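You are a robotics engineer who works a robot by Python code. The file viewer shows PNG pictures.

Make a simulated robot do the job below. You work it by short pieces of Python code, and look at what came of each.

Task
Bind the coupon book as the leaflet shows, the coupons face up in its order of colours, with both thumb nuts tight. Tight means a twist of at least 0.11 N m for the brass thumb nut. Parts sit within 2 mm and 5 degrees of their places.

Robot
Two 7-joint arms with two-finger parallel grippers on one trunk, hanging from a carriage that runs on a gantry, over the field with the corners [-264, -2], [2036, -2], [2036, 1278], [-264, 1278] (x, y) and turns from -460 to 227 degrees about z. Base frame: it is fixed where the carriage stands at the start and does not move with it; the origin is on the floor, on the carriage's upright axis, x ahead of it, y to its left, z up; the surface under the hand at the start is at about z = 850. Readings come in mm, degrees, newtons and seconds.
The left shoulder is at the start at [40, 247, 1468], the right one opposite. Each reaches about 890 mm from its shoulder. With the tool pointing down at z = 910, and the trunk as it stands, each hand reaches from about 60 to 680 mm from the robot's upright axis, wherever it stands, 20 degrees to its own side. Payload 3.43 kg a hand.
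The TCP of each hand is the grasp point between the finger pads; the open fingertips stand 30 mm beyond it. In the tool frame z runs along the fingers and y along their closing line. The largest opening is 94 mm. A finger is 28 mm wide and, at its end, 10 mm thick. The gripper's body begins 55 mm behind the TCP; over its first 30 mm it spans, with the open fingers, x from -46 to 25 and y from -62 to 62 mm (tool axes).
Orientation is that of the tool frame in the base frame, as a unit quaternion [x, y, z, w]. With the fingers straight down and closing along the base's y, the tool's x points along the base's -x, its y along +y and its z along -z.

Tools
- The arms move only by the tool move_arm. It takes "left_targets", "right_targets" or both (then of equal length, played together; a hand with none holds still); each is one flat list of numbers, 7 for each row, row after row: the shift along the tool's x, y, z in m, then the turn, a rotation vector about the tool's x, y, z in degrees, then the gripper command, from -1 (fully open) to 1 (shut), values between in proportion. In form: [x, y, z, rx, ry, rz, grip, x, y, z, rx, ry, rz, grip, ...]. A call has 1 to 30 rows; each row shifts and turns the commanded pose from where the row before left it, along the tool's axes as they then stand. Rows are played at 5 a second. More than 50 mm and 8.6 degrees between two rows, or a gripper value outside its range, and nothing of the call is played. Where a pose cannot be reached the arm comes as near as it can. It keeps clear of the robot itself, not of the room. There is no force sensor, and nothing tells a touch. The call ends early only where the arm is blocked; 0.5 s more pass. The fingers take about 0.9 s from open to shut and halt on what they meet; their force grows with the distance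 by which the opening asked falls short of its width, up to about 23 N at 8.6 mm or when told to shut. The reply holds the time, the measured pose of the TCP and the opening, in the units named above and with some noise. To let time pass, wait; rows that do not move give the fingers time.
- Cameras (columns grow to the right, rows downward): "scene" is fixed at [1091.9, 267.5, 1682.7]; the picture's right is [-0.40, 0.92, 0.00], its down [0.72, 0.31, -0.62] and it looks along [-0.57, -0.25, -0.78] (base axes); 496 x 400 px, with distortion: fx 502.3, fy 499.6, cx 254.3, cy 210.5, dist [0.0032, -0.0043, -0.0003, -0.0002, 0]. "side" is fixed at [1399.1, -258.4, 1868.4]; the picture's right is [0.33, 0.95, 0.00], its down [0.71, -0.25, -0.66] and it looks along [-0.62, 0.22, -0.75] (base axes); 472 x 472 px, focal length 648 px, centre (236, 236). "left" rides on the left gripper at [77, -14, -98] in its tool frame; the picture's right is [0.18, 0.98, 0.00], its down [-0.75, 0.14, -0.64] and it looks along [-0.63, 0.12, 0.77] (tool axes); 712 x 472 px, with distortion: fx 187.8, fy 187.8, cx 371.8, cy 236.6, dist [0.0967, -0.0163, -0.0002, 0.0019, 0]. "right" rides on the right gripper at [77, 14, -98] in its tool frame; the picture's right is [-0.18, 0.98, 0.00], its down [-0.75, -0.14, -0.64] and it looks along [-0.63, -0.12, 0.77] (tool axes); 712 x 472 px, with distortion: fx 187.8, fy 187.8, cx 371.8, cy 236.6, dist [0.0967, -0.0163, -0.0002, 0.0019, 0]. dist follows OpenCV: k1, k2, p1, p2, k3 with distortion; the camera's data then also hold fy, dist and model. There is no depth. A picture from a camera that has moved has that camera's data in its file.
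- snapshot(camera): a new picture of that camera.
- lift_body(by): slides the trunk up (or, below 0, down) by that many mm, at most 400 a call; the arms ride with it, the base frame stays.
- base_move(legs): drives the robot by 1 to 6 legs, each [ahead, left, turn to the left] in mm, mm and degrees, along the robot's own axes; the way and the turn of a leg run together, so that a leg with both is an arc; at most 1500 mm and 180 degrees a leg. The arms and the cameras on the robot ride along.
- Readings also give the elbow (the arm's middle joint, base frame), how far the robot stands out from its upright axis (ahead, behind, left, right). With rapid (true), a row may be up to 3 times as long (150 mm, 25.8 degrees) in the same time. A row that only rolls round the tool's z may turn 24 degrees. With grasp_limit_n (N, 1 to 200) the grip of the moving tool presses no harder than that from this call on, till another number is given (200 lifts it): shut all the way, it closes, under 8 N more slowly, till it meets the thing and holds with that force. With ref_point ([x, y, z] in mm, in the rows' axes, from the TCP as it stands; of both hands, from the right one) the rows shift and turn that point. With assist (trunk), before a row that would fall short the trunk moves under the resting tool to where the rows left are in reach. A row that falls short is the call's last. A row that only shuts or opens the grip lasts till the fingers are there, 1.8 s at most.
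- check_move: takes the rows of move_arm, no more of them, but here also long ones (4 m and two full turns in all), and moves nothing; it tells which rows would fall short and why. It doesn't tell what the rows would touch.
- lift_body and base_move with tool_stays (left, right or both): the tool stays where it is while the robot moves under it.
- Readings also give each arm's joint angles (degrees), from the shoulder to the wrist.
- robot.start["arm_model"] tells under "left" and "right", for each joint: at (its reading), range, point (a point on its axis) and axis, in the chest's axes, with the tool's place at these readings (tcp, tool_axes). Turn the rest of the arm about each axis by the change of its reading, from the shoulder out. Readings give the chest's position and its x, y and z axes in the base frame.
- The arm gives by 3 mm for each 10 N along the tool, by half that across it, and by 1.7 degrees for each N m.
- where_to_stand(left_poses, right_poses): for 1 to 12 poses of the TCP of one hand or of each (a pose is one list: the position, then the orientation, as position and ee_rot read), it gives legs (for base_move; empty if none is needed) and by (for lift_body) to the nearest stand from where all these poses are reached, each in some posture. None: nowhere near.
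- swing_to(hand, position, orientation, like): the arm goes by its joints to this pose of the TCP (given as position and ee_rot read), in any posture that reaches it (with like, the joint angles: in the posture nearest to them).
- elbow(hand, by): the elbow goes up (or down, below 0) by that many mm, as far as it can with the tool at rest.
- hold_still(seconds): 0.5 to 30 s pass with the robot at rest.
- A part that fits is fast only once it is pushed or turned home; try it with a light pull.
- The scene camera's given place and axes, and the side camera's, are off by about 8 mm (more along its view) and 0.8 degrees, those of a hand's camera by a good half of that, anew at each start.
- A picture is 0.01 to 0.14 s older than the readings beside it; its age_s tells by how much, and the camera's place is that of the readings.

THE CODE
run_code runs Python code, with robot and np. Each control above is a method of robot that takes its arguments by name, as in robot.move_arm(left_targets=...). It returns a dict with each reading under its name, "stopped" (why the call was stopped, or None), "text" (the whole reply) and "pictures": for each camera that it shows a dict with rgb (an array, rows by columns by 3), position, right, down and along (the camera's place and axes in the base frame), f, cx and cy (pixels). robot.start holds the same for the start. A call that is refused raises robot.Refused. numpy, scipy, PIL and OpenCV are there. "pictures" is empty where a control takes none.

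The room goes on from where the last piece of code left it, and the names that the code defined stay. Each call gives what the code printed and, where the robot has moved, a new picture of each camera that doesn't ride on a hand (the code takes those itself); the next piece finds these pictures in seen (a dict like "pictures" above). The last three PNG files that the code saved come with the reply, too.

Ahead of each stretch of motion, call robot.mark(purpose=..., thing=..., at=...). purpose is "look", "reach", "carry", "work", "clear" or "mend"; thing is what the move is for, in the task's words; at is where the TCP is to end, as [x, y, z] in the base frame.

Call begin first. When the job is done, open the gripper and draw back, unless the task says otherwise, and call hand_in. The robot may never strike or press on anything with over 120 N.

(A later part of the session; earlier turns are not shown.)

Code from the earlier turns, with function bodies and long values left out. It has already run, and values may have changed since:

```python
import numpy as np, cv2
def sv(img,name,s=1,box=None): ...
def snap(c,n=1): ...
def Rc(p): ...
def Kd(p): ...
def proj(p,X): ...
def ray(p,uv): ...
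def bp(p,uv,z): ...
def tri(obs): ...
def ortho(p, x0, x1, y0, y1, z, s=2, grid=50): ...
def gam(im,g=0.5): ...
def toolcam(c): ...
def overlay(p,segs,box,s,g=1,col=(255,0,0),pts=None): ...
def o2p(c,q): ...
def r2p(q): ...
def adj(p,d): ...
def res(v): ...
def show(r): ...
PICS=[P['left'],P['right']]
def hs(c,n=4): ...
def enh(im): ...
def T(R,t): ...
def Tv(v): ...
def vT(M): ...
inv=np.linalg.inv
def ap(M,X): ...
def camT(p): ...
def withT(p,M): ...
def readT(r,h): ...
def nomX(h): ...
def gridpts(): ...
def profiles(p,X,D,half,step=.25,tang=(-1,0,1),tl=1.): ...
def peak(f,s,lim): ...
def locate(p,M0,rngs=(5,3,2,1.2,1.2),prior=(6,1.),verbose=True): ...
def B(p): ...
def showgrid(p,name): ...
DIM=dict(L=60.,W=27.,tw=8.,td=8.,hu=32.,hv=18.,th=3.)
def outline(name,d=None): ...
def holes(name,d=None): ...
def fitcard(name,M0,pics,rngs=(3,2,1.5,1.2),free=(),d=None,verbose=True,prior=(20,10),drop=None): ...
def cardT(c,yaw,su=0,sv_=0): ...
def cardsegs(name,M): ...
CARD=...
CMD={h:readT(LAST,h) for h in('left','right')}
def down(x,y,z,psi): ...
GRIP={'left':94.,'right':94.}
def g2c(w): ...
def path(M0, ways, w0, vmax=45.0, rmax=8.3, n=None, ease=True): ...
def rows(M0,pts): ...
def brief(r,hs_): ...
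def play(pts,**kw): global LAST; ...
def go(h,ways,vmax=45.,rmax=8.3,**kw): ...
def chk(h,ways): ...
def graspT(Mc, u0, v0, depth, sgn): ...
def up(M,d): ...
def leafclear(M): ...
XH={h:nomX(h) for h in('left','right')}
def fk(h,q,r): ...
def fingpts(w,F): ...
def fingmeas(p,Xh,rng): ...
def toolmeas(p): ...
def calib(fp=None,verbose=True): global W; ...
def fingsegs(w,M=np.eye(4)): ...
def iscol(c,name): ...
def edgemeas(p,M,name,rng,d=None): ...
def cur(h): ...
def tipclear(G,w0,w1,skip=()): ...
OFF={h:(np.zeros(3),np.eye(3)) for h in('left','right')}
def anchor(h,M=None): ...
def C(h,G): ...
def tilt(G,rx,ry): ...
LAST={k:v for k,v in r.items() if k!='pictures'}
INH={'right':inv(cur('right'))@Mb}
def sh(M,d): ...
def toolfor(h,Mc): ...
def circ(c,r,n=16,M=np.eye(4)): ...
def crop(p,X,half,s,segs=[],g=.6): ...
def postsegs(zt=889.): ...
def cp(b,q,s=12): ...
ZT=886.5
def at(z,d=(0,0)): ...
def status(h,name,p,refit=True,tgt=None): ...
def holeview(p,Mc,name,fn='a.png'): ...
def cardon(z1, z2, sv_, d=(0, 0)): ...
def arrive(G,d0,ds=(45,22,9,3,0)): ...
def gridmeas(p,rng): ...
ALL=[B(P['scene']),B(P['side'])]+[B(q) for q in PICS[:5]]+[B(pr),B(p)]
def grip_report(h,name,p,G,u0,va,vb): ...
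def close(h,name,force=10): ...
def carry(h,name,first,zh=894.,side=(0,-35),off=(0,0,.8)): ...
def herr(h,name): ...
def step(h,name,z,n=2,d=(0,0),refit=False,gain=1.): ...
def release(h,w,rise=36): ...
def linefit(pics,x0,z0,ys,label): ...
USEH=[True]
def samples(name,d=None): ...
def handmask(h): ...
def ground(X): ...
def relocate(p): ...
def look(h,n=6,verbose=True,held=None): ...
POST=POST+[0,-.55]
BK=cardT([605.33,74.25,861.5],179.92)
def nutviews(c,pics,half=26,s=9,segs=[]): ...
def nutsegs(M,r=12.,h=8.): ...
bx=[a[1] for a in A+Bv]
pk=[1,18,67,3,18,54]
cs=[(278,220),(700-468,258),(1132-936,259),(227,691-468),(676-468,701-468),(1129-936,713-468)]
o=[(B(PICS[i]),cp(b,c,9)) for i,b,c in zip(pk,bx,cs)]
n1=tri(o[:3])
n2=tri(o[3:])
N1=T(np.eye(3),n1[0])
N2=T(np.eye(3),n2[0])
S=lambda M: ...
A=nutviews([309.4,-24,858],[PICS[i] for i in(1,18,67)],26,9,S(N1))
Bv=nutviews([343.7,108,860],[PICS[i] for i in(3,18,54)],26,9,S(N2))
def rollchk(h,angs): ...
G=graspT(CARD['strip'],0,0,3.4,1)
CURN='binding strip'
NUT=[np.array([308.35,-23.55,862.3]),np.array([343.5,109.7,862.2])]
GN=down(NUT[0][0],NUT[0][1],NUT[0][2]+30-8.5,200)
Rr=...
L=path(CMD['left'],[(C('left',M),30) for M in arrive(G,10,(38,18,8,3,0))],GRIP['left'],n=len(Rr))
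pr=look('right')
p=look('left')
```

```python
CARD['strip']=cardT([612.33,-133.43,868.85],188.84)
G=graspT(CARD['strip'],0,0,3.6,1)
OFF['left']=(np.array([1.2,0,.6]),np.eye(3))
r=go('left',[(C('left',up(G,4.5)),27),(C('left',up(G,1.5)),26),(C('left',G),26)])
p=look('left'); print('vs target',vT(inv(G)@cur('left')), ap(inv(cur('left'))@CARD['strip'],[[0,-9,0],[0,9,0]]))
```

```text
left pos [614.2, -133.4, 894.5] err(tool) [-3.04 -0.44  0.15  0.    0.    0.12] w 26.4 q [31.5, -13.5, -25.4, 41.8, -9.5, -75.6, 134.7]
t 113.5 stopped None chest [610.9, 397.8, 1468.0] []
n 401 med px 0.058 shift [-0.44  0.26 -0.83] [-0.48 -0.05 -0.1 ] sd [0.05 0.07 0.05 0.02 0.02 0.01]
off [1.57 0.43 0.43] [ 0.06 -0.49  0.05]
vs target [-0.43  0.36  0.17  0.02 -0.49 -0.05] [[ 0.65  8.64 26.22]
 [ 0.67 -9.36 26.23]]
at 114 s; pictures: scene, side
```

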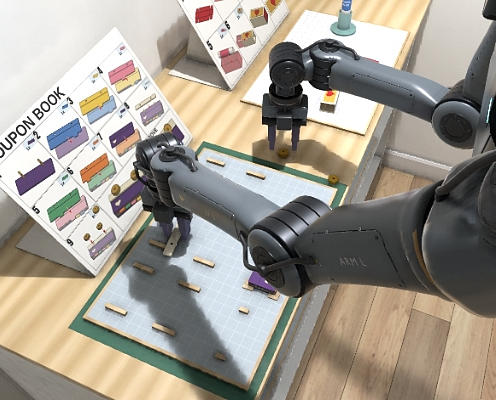

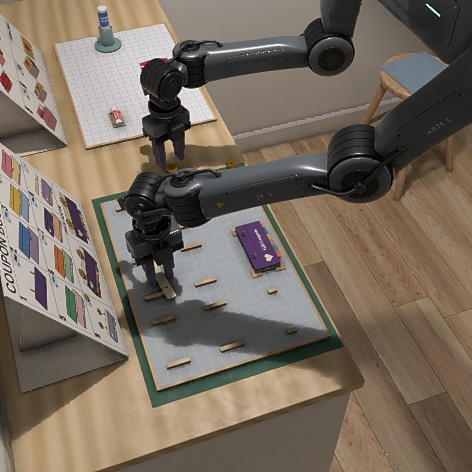

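```python
BKC=BK.copy(); BK=cardT([*POST.mean(0),861.5],179.92)
_fit0=fitcard
def fitcard(name,M0,pics,**k):
    if name=='strip' and 'prior' not in k:
        M=_fit0(name,M0,pics,prior=(20,.6),**k); return M
    return _fit0(name,M0,pics,**k)
w=close('left','strip',12); assert 16<w<19
robot.mark(purpose='carry',thing=CURN,at=toolfor('left',at(878))[:3,3].tolist())
p=carry('left','strip',[[0,0,8],[0,10,36]],zh=895.,side=(0,-35),off=(1.,.8,0))
Mc=status('left','strip',p); holeview(p,Mc,'strip')
sv(overlay(B(p),cardsegs('strip',Mc),(240,40,520,290),4,.9),'b.png')
```

```text
left pos [614.1, -133.4, 894.5] err(tool) [-2.94 -0.43  0.15  0.    0.    0.12] w 17.6 q [31.5, -13.5, -25.4, 41.8, -9.5, -75.6, 134.7]
t 114.5 stopped None chest [610.9, 397.8, 1468.0] []
n 414 med px 0.057 shift [-0.98  0.1  -0.22] [-0.46  0.04 -0.23] sd [0.05 0.07 0.05 0.02 0.02 0.01]
off [1.46 0.44 0.37] [ 0.04 -0.48  0.05]
strip c [ 612.27 -133.13  869.61] yaw -171.19 slope u,v [ 0.  -0.1] n [81] med 0.38 sd [0.14 0.05 0.26 0.61 0.19 0.06] {}
in hand [  0.55  -0.08  25.41 179.86   0.12  -0.75]
rows 10 lowest near posts 892.0 leaflet 52
left pos [606.0, 54.4, 919.5] err(tool) [-1.33 -1.19  0.93 -0.14 -0.44 -0.  ] w 17.6 q [1.5, -0.8, -39.9, 90.0, -8.7, -92.2, 137.0]
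t 116.8 stopped None chest [610.9, 397.8, 1468.0] []
n 568 med px 0.077 shift [-1.04 -1.62 -1.34] [-0.55  0.1  -0.18] sd [0.05 0.06 0.05 0.02 0.01 0.01]
off [ 0.83 -0.44 -0.57] [ 0.06 -0.55  0.2 ]
slip [ 0.29  0.03  0.73 -0.04 -0.23  0.01]
holes-posts [[-0.2, -1.38], [-0.25, -1.13]] z [894.98 895.33] slope [-0.32 -0.09]
at 117 s; pictures: scene, side, a.png, b.png
```

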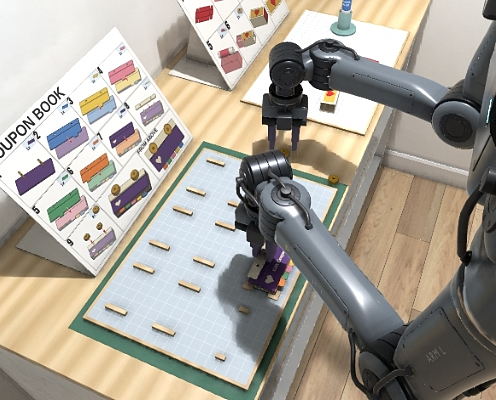

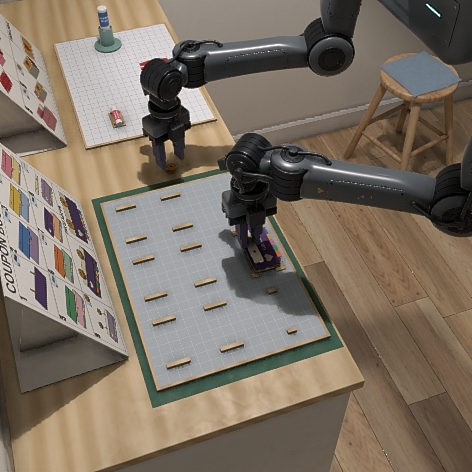

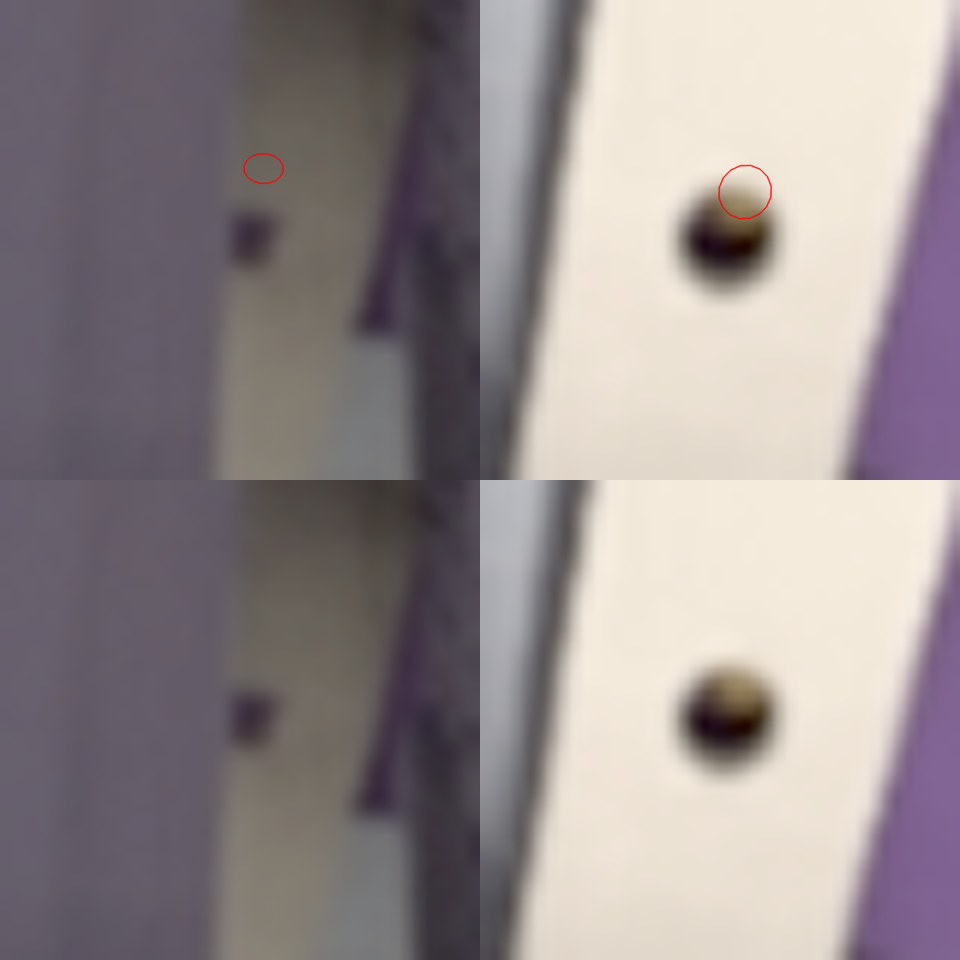

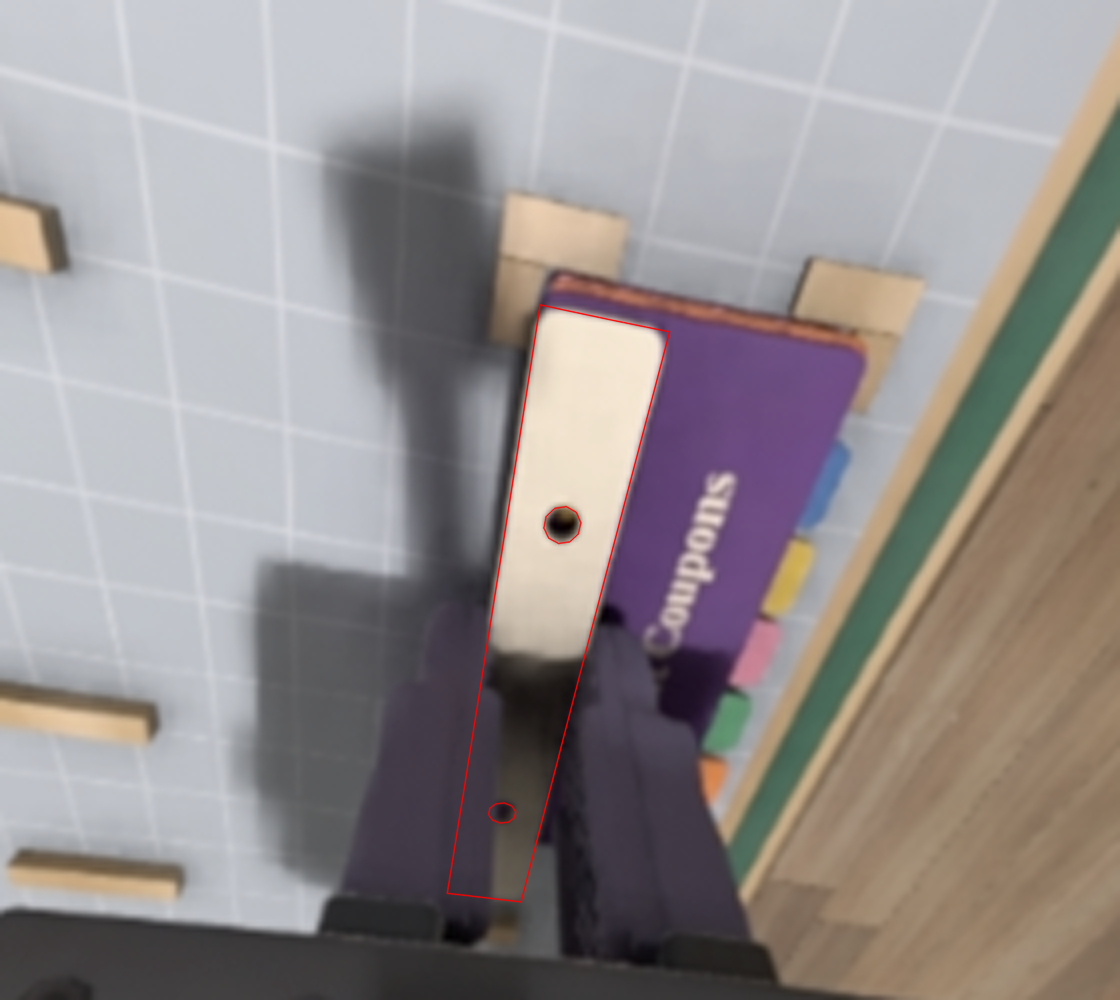

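```python
INH['left'][:3,3]=[.4,-.05,26.1]; USEH[0]=False
p,e=step('left','strip',891.3,2,gain=.7)
if e>.8: p,e=step('left','strip',herr('left','strip')[1].mean(),1,gain=.7)
holeview(p,cur('left')@INH['left'],'strip')
if e<.8:
    p,e=step('left','strip',880.2,4,gain=.7)
    holeview(p,cur('left')@INH['left'],'strip','b.png')
```

```text
left pos [605.4, 57.2, 917.0] err(tool) [-0.9   0.78  0.98 -0.14 -0.32 -0.01] w 17.6 q [1.5, -0.7, -40.2, 89.8, -8.6, -91.8, 137.1]
t 117.5 stopped None chest [610.9, 397.8, 1468.0] []
off [ 0.33  0.01 -0.38] [ 0.05 -0.54  0.2 ]
holes-posts [[-0.41, -0.02], [-0.47, 0.21]] z [891.19 891.8 ] slope [-0.54 -0.05]
left pos [605.3, 55.3, 905.8] err(tool) [-0.49 -1.05  0.88 -0.25 -0.32 -0.  ] w 17.6 q [1.8, -0.7, -40.2, 87.7, -8.4, -90.1, 136.8]
t 118.8 stopped None chest [610.9, 397.9, 1468.0] []
off [ 0.83 -0.97 -0.07] [ 0.18 -0.52  0.08]
holes-posts [[0.39, -0.94], [0.33, -0.84]] z [880.21 880.8 ] slope [-0.52 -0.18]
at 119 s; pictures: scene, side, a.png, b.png
```

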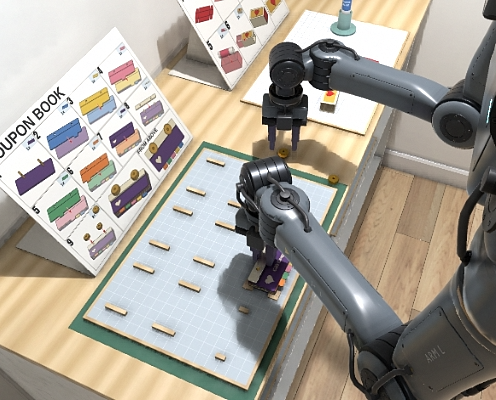

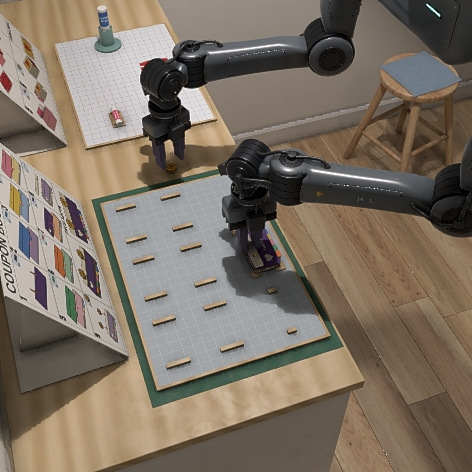

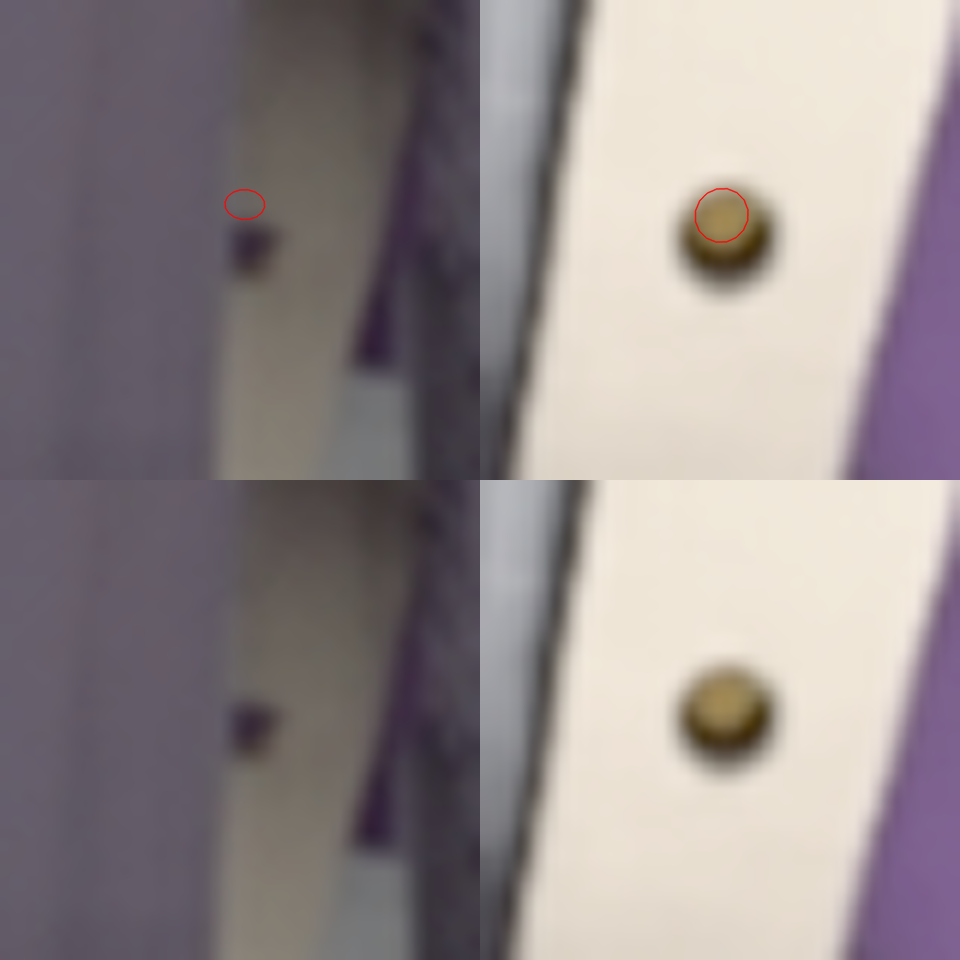

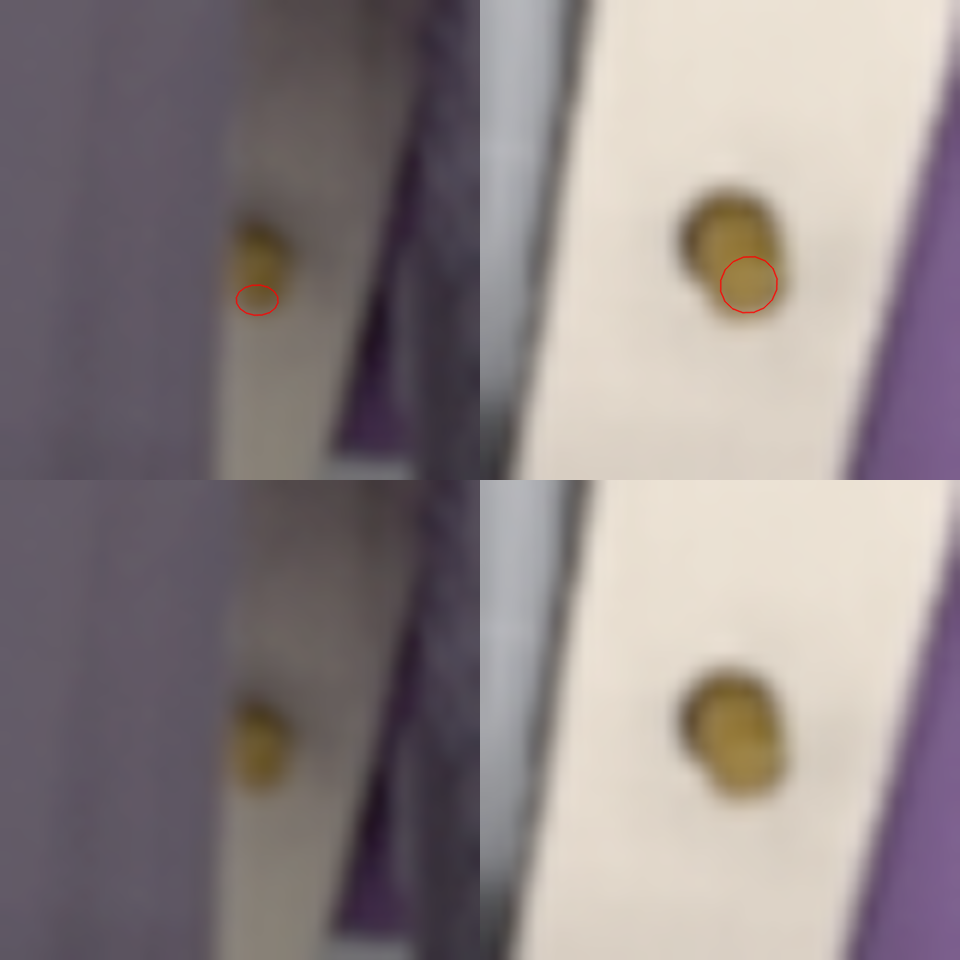

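```python
p,e=step('left','strip',879.3,1,gain=.75)
```

```text
left pos [606.5, 54.3, 905.0] err(tool) [-1.96 -2.72  0.5  -0.14 -0.32 -0.01] w 17.6 q [1.8, -0.6, -40.3, 87.7, -8.3, -89.9, 136.9]
t 119.3 stopped None chest [610.9, 397.8, 1468.0] []
off [ 1.04 -1.46  0.18] [ 0.05 -0.52  0.2 ]
holes-posts [[0.32, -0.89], [0.27, -0.66]] z [879.27 879.84] slope [-0.52 -0.05]
at 119 s; pictures: scene, side
```

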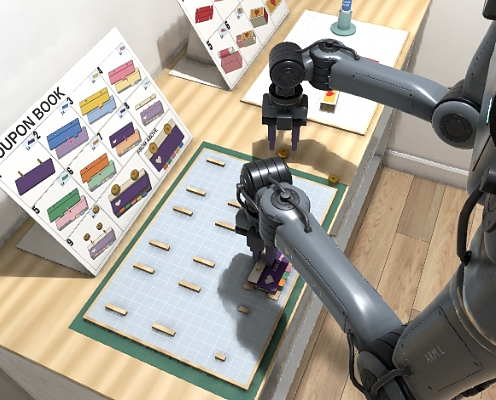

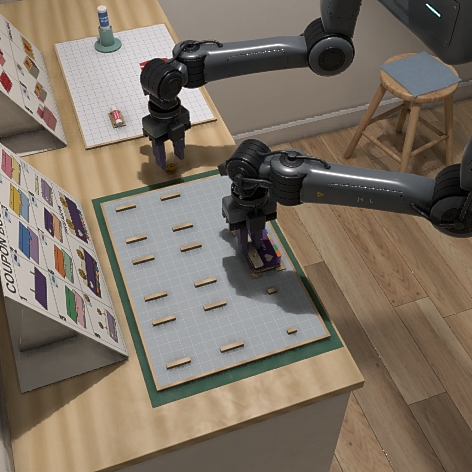

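```python
p,e=step('left','strip',879.4,1,gain=.5)
```

```text
left pos [606.2, 55.7, 904.5] err(tool) [-1.81 -1.71  0.84 -0.03 -0.32 -0.01] w 17.6 q [1.7, -0.5, -40.5, 87.7, -8.2, -89.9, 137.1]
t 119.7 stopped None chest [610.9, 397.8, 1468.0] []
off [ 0.72 -0.92  0.27] [ 0.03 -0.55  0.21]
holes-posts [[-0.12, 0.02], [-0.18, 0.27]] z [879.18 879.79] slope [-0.55 -0.03]
at 120 s; pictures: scene, side
```

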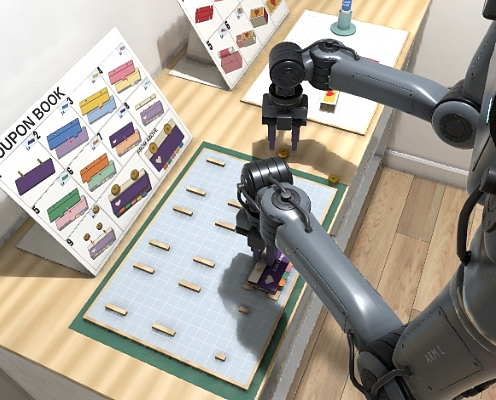

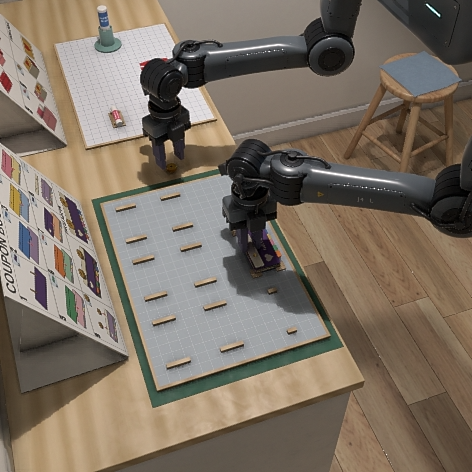

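```python
OFF['left']=(np.array([.8,0,.3]),np.eye(3))
r=play({'left':release('left',30,34)[1:]})
p=look('left',held='none')
Mc=fitcard('strip',at(877.8),[B(p)],rngs=(3,2,1.2)); print(ap(Mc,holes('strip')))
sv(overlay(B(p),cardsegs('strip',Mc),(260,60,500,260),5,.9),'b.png')
Sg=sum([circ([x,y,ZT],1.5) for x,y in POST],[])
cr=[[crop(B(p),[x,y,ZT-3],14,16,s,.9) for x,y in POST] for s in(Sg,[])]; print([c[1] for c in cr[0]])
sv(np.vstack([np.hstack([c[0] for c in row]) for row in cr]),'a.png'); PSTRIP=p
```

```text
left pos [605.4, 57.8, 939.6] err(tool) [-1.02  0.39 -0.27 -0.03 -0.32 -0.01] w 30.1 q [1.0, -0.8, -40.1, 93.5, -7.8, -95.3, 136.2]
t 121.2 stopped None chest [610.9, 397.8, 1468.0] []
n 616 med px 0.085 shift [-1.4  -0.26 -0.66] [-0.49  0.07 -0.22] sd [0.06 0.07 0.06 0.02 0.01 0.01]
off [0.19 0.02 0.33] [-0.   -0.5   0.21]
strip c [604.7   56.6  878.47] yaw 179.97 slope u,v [ 0.88 -0.15] n [102] med 0.34 sd [0.14 0.04 0.35 0.65 0.29 0.05] {}
[[636.7   56.58 877.98]
 [572.7   56.62 878.96]]
[(np.int64(363), np.int64(142), np.int64(391), np.int64(170)), (np.int64(351), np.int64(208), np.int64(379), np.int64(236))]
at 121 s; pictures: scene, side, b.png, a.png
```

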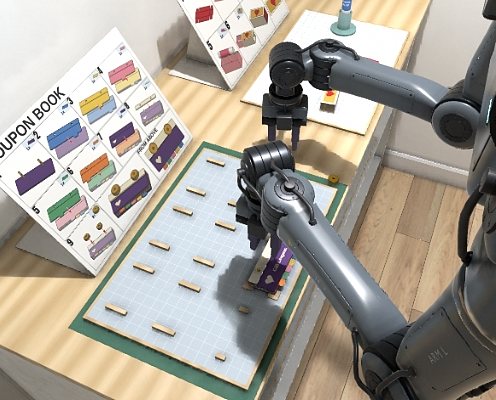

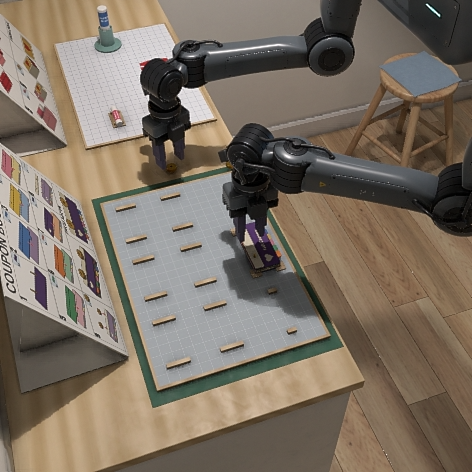

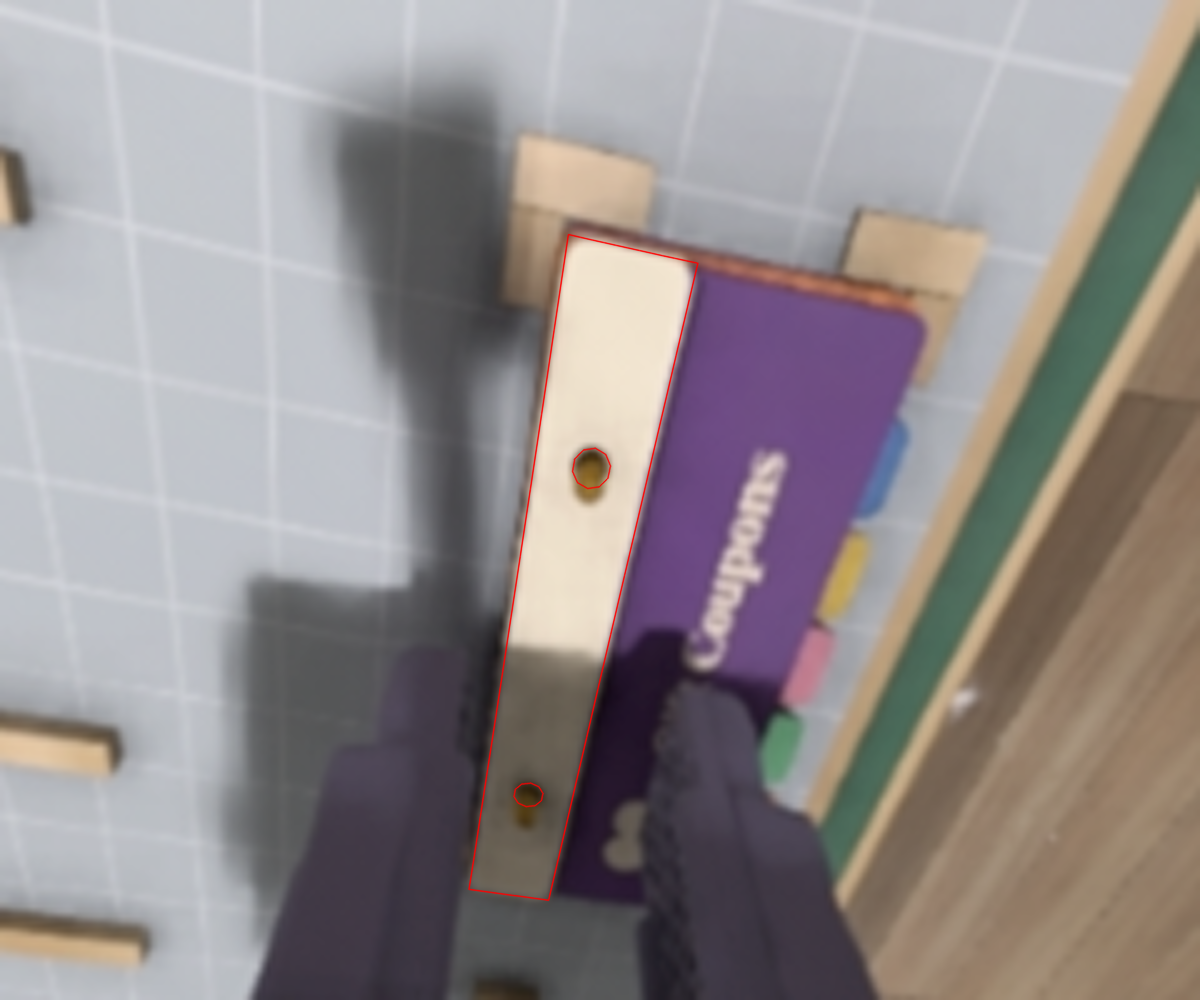

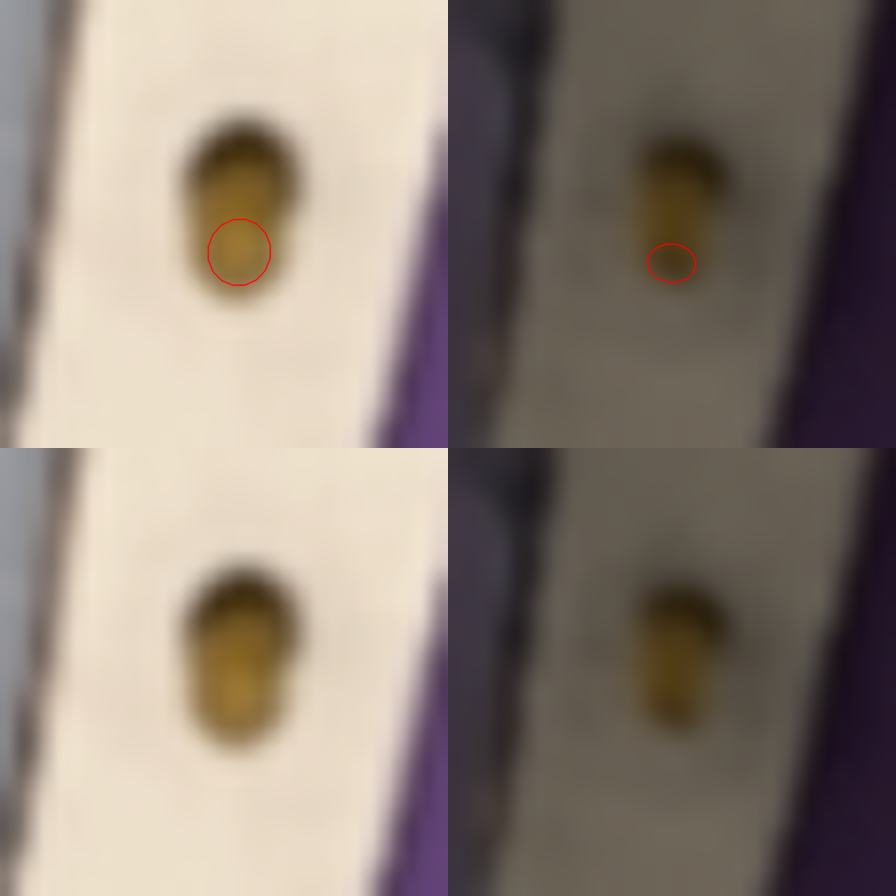

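```python
POST=np.array([[573.3,56.3],[637.35,56.45]])
robot.mark(purpose='reach',thing='brass thumb nut',at=GN[:3,3].tolist())
OFF['right']=(np.array([1.4,-.7,1.0]),np.eye(3))
WL=down(830,20,1010,150)
L=path(CMD['left'],[(sh(CMD['left'],[35,-5,20]),34),(WL,50)],GRIP['left'])
Rr=path(CMD['right'],[(C('right',up(GN,d)),36) for d in(16,10,6,3,1,0)],GRIP['right'])
r=play({'left':L,'right':Rr})
p=look('right'); print('vs target',vT(inv(GN)@cur('right')))
def nutS(c): return circ(np.array(c),10.8,24)+circ(np.array(c),2.7,12)+circ(np.array(c)-[0,0,1],11.8,24)+circ(np.array(c)-[0,0,8.5],11.8,24)
def stretch(q,box):
    q=dict(q); im=q['rgb'].astype(float); sub=im[box[1]:box[3],box[0]:box[2]]; lo,hi=np.percentile(sub,.5),np.percentile(sub,97); q['rgb']=np.clip((im-lo)/(hi-lo)*235,0,255).astype(np.uint8); return q
NBOX=(349,170,409,230)
def nutview(p,ctool,fn='a.png',extra=[]):
    q=stretch(withT(p,XH['right']),(365,180,395,215)); F=T(np.diag([1,-1,-1.]),ctool); segs=[(ap(F,a),ap(F,b)) for a,b in nutS([0,0,0])]
    sv(np.hstack([overlay(q,s,NBOX,12,.8) for s in(segs+extra,[])]),fn)
ct=ap(inv(cur('right')),NUT[0]); print('nut in tool',ct, proj(withT(p,XH['right']),ct)); nutview(p,ct)
```

```text
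left pos [829.9, 20.6, 1012.3] err(tool) [ 0.39  0.47 -2.3  -0.02  0.36 -0.2 ] w 49.8 q [-5.8, -9.9, 6.2, 112.7, -29.7, -108.2, 79.6]
right pos [308.7, -22.9, 882.6] err(tool) [-1.63 -0.65  0.2   0.    0.   -0.28] w 35.5 q [0.0, 3.2, 14.9, 85.2, -38.9, -85.0, -84.6]
t 122.9 stopped None chest [610.8, 397.8, 1467.8] []
n 53 med px 0.076 shift [-0.65 -0.47 -0.69] [ 0.05  0.14 -0.22] sd [0.53 0.54 1.02 0.14 0.22 0.09]
off [ 0.61 -0.9   0.24] [-0.04  0.05  0.26]
vs target [ 0.81  0.09  0.76  0.02  0.06 -0.26]
nut in tool [-0.83 -0.08 20.74] [374.18 213.11]
at 123 s; pictures: scene, side, a.png
```

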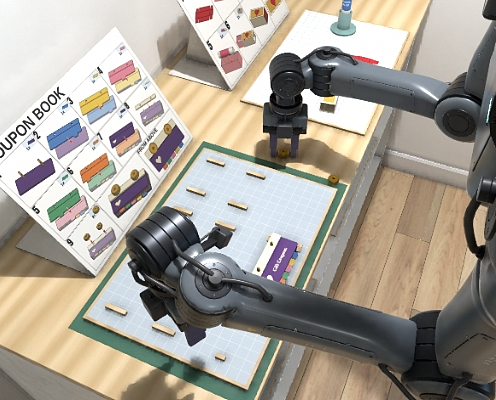

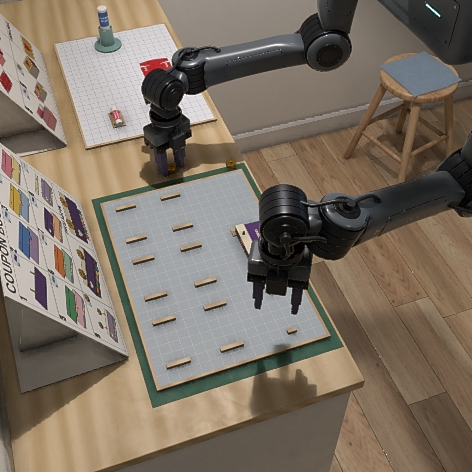

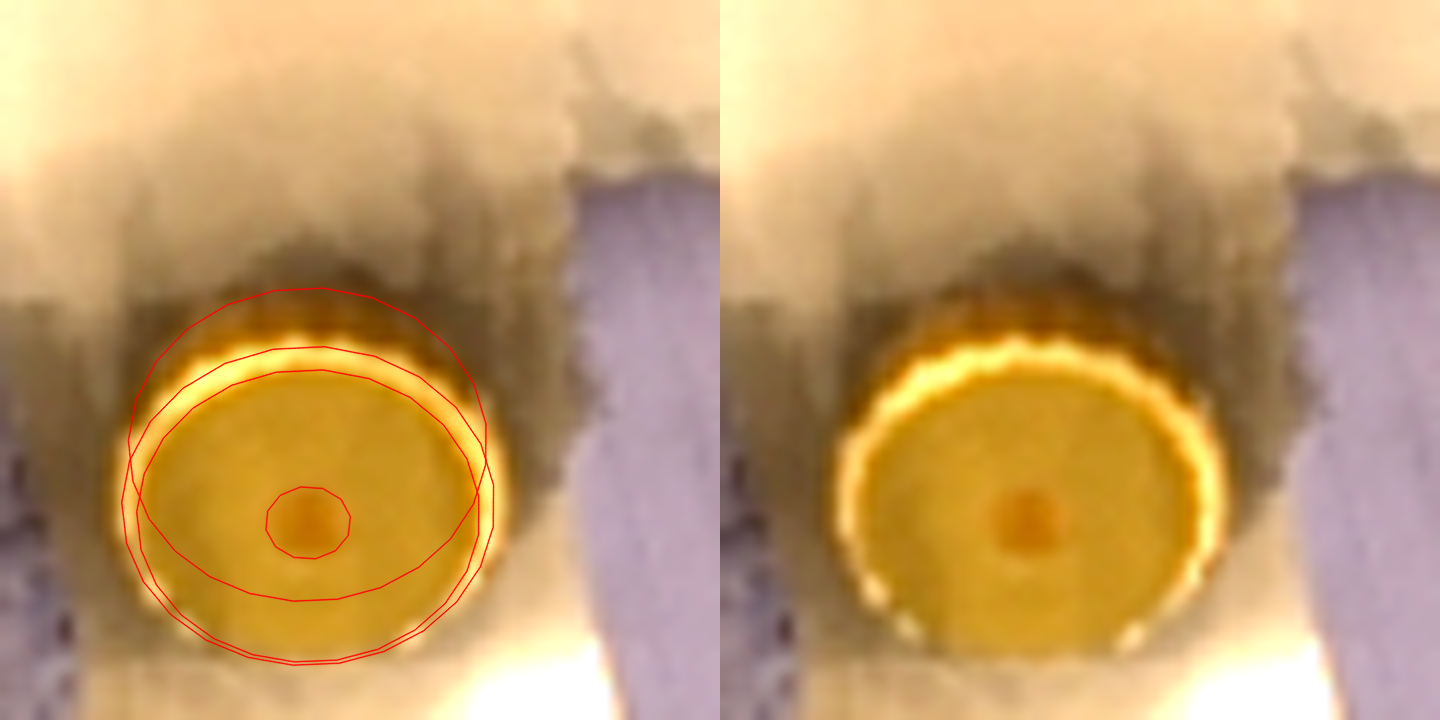

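```python
r=play({'right':[(CMD['right'],0)]},grasp_limit_n=12)
p=look('right',held='nut'); nutview(p,ct,'b.png')
assert 21<LAST['right_grip_width']<26
CT=np.array([-.75,0,20.8])
def nutpose(xy,ztop,psi):
    M=down(0,0,0,psi); M[:3,3]=np.r_[xy,ztop]-M[:3,:3]@CT; return M
CURN='brass thumb nut'; K=1
robot.mark(purpose='carry',thing=CURN,at=nutpose(POST[K],896,300)[:3,3].tolist())
OFF['right']=(np.array([.5,.6,0]),np.eye(3)); M0=CMD['right']
ways=[(sh(M0,[0,0,12]),0),(sh(M0,[15,5,45]),0)]+[(C('right',nutpose(POST[K]+np.array([-35,-10])*k,z,300)),0) for z,k in((919,1),(913,.45),(909,.15),(906.5,.03),(905,0))]
chk('right',ways)
r=go('right',ways)
p=look('right',held='nut')
def nerr(): c=ap(cur('right'),CT); b=ap(cur('right'),CT+[0,0,12]); print('nut top',c,'bottom-post',b[:2]-POST[K],'psi',np.degrees(np.arctan2(*cur('right')[1::-1,0])).round(2),'tilt',np.degrees(cur('right')[:2,2])); return b[:2]-POST[K],c[2]
nerr(); nutview(p,CT)
sv(overlay(B(p),Sg,(260,60,500,280),4,.8),'c.png')
```

```text
right pos [308.7, -22.7, 882.5] err(tool) [-1.7  -0.46  0.3   0.    0.   -0.28] w 21.7 q [0.0, 3.2, 14.9, 85.2, -38.9, -85.1, -84.6]
t 124.2 stopped None chest [610.9, 397.8, 1467.8] []
n 58 med px 0.057 shift [-0.39  0.09  0.39] [-0.03  0.17  0.1 ] sd [0.48 0.48 0.9  0.13 0.2  0.07]
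off [ 0.2  -0.42  0.67] [0.15 0.06 0.3 ]
every row is in reach
right pos [637.7, 55.8, 925.9] err(tool) [-0.28 -0.71 -0.1  -0.1   0.06 -0.16] w 21.7 q [5.0, -5.5, -28.2, 84.4, -63.8, -92.8, -116.0]
t 128.3 stopped None chest [610.9, 397.9, 1468.0] []
n 700 med px 0.064 shift [ 0.23  0.82 -0.  ] [ 0.15  0.16 -0.11] sd [0.05 0.06 0.03 0.02 0.01 0.01]
off [ 0.49  1.06 -0.2 ] [-0.16 -0.    0.19]
nut top [637.34  56.85 904.8 ] bottom-post [-0.01  0.37] psi -59.81 tilt [ 0.   -0.16]
at 128 s; pictures: scene, side, b.png, a.png, c.png
```

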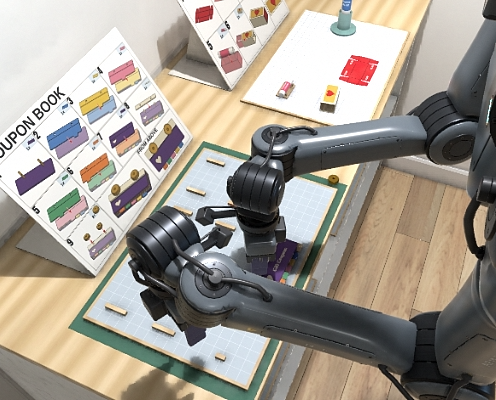

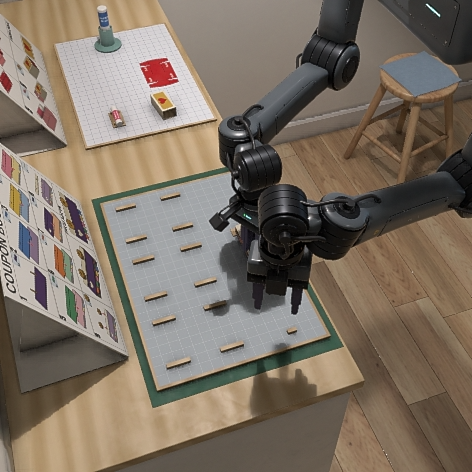

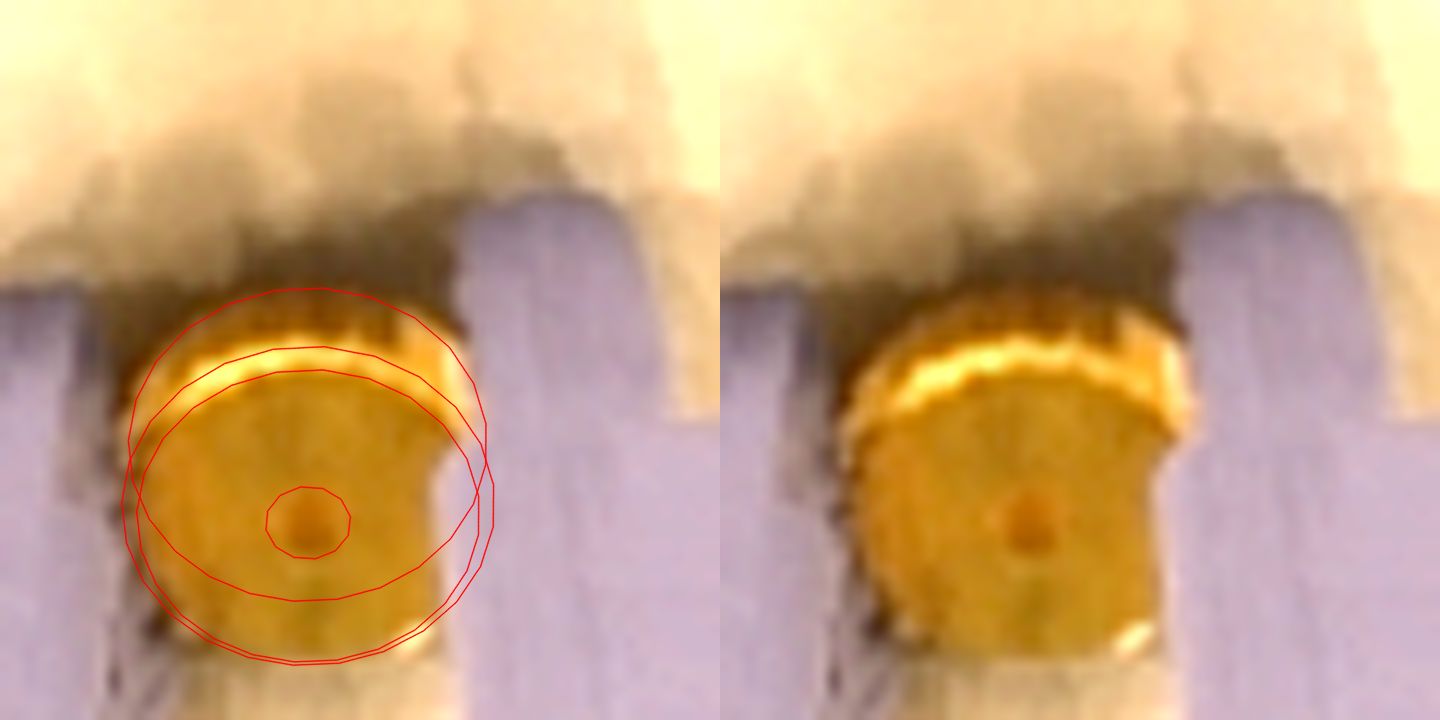

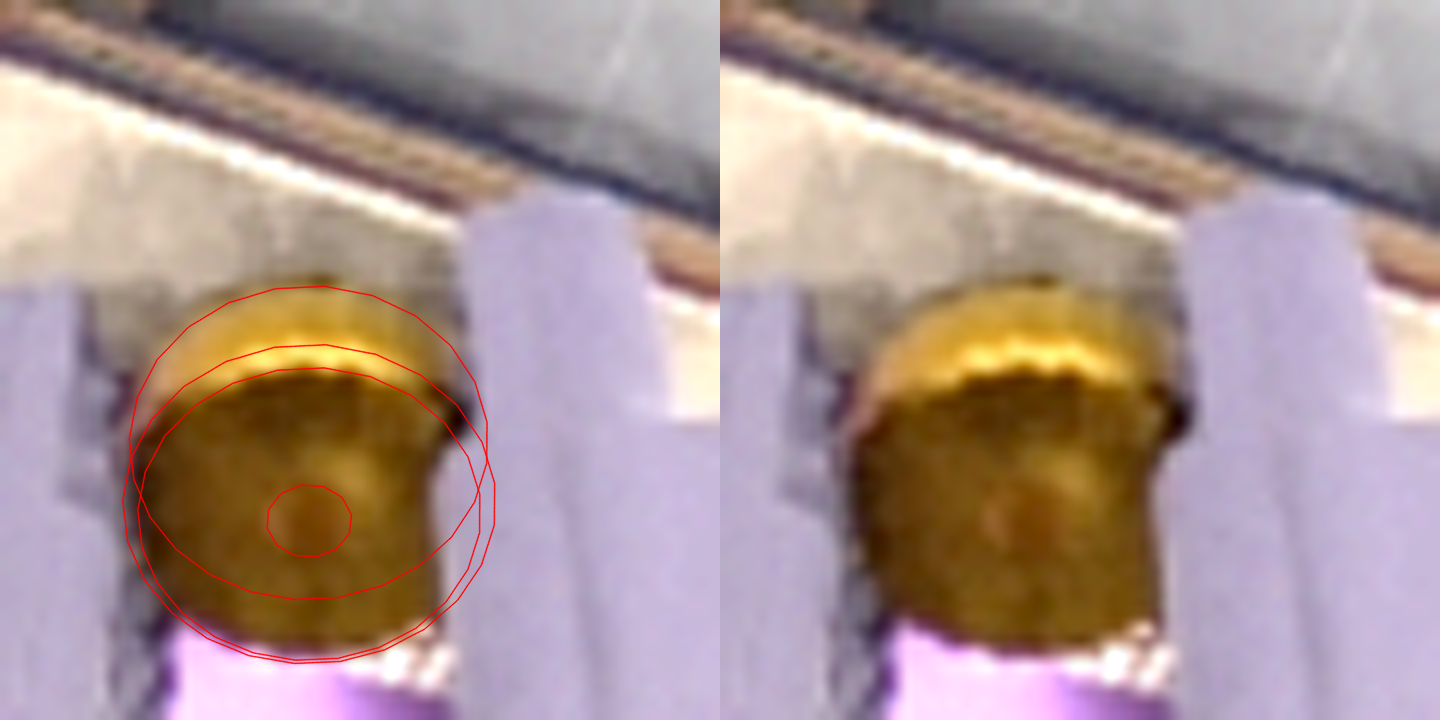

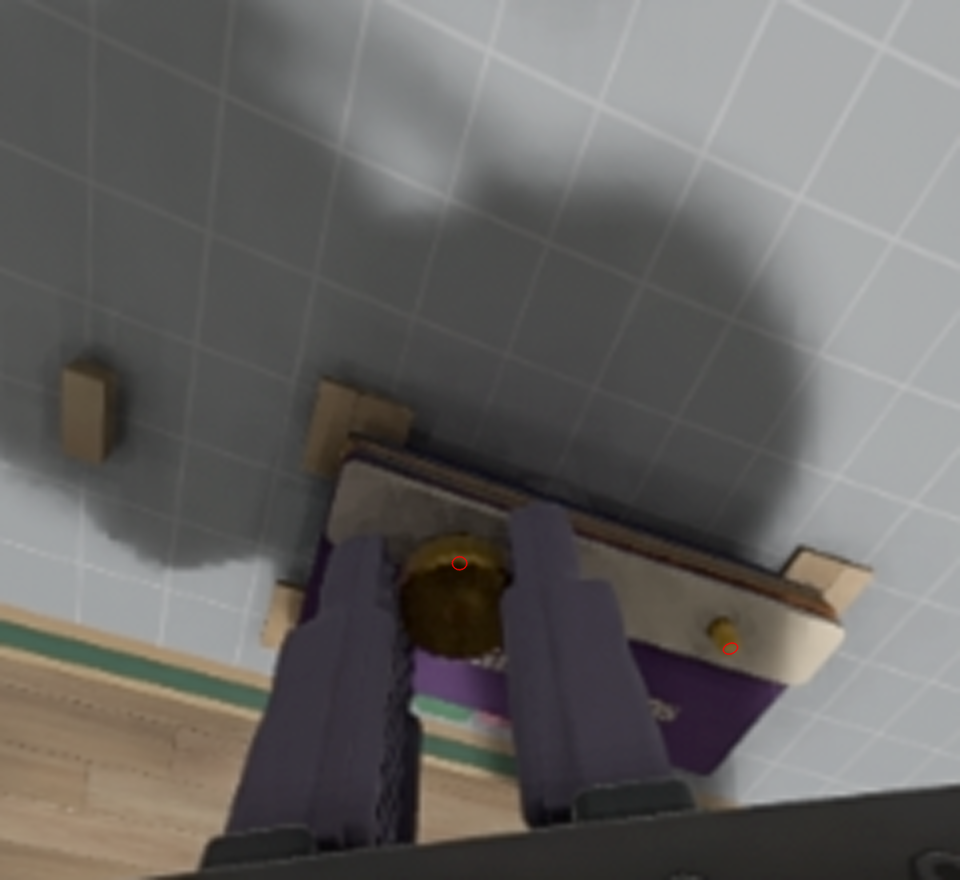

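```python
def nstep(z,n=2,gain=.7):
    e,zz=nerr_(); M=CMD['right']; play({'right':[(sh(M,np.r_[-e*gain,(z-zz)*i/n]),0) for i in range(1,n+1)]}); p=look('right',held='nut',verbose=False); e,zz=nerr(); return p,np.linalg.norm(e)
def nerr_(): c=ap(cur('right'),CT); b=ap(cur('right'),CT+[0,0,12]); return b[:2]-POST[K],c[2]
p,e=nstep(899.8,3)
if e<.7: p,e=nstep(896,3,.5)
nutview(p,CT)
```

```text
right pos [638.4, 56.7, 918.5] err(tool) [-0.94 -1.89  2.3   0.06  0.1  -0.16] w 21.7 q [5.7, -4.6, -29.5, 83.5, -63.2, -91.3, -115.4]
t 129.4 stopped None chest [610.9, 397.8, 1468.0] []
off [ 0.47  1.23 -0.52] [-0.17 -0.04  0.17]
nut top [637.34  56.76 899.48] bottom-post [-0.    0.27] psi -59.83 tilt [ 0.04 -0.17]
right pos [637.9, 55.9, 916.3] err(tool) [-0.61 -1.13  1.02 -0.1   0.06 -0.16] w 21.7 q [6.3, -4.0, -30.4, 82.9, -62.7, -90.4, -115.0]
t 130.5 stopped None chest [610.9, 397.8, 1468.0] []
off [ 0.42  0.7  -0.39] [-0.16 -0.01  0.14]
nut top [637.28  56.1  896.13] bottom-post [-0.07 -0.39] psi -59.86 tilt [ 0.01 -0.16]
at 130 s; pictures: scene, side, a.png
```

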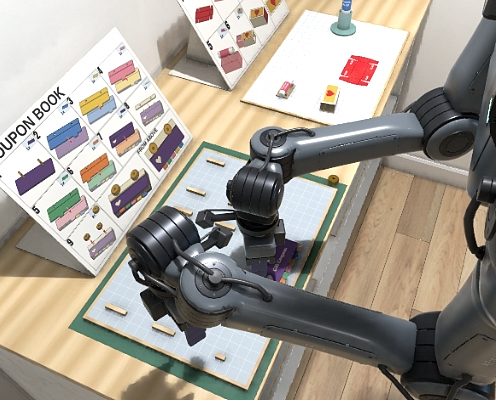

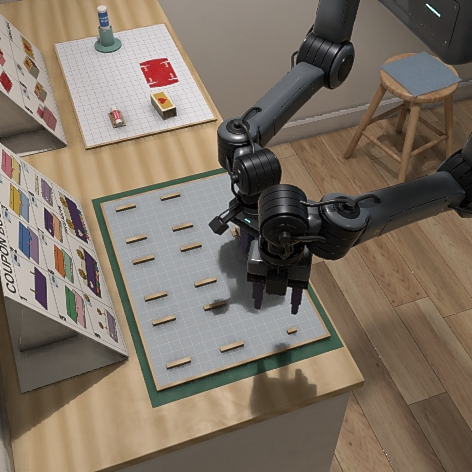

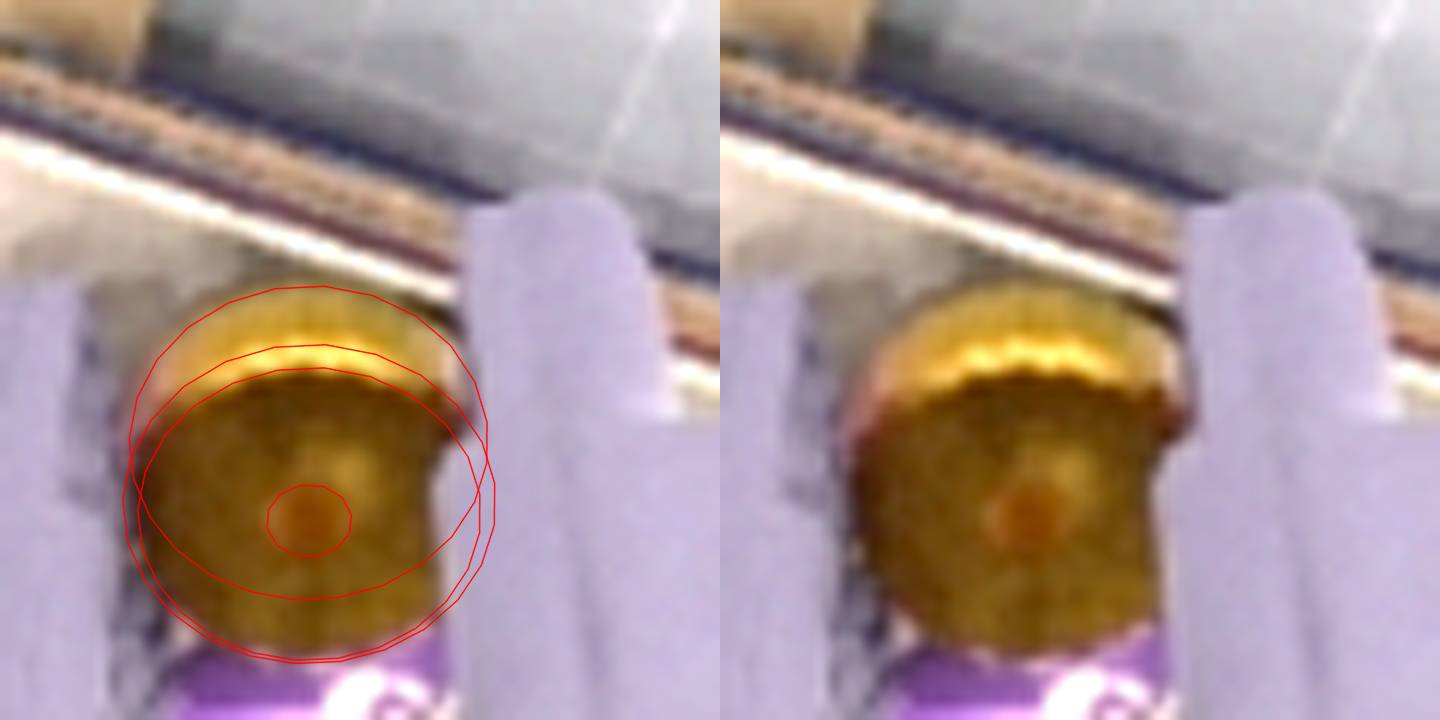

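```python
p,e=nstep(893.4,2,.4); nutview(p,CT)
```

```text
right pos [637.9, 55.4, 913.5] err(tool) [-0.06 -0.78  1.09  0.06  0.1  -0.1 ] w 21.7 q [6.6, -3.5, -31.2, 82.5, -62.3, -89.5, -114.7]
t 131.1 stopped None chest [610.9, 397.8, 1468.0] []
off [ 0.67  0.94 -0.24] [-0.19 -0.08  0.13]
nut top [637.58  56.48 893.54] bottom-post [ 0.25 -0.01] psi -59.87 tilt [ 0.08 -0.19]
at 131 s; pictures: scene, side, a.png
```

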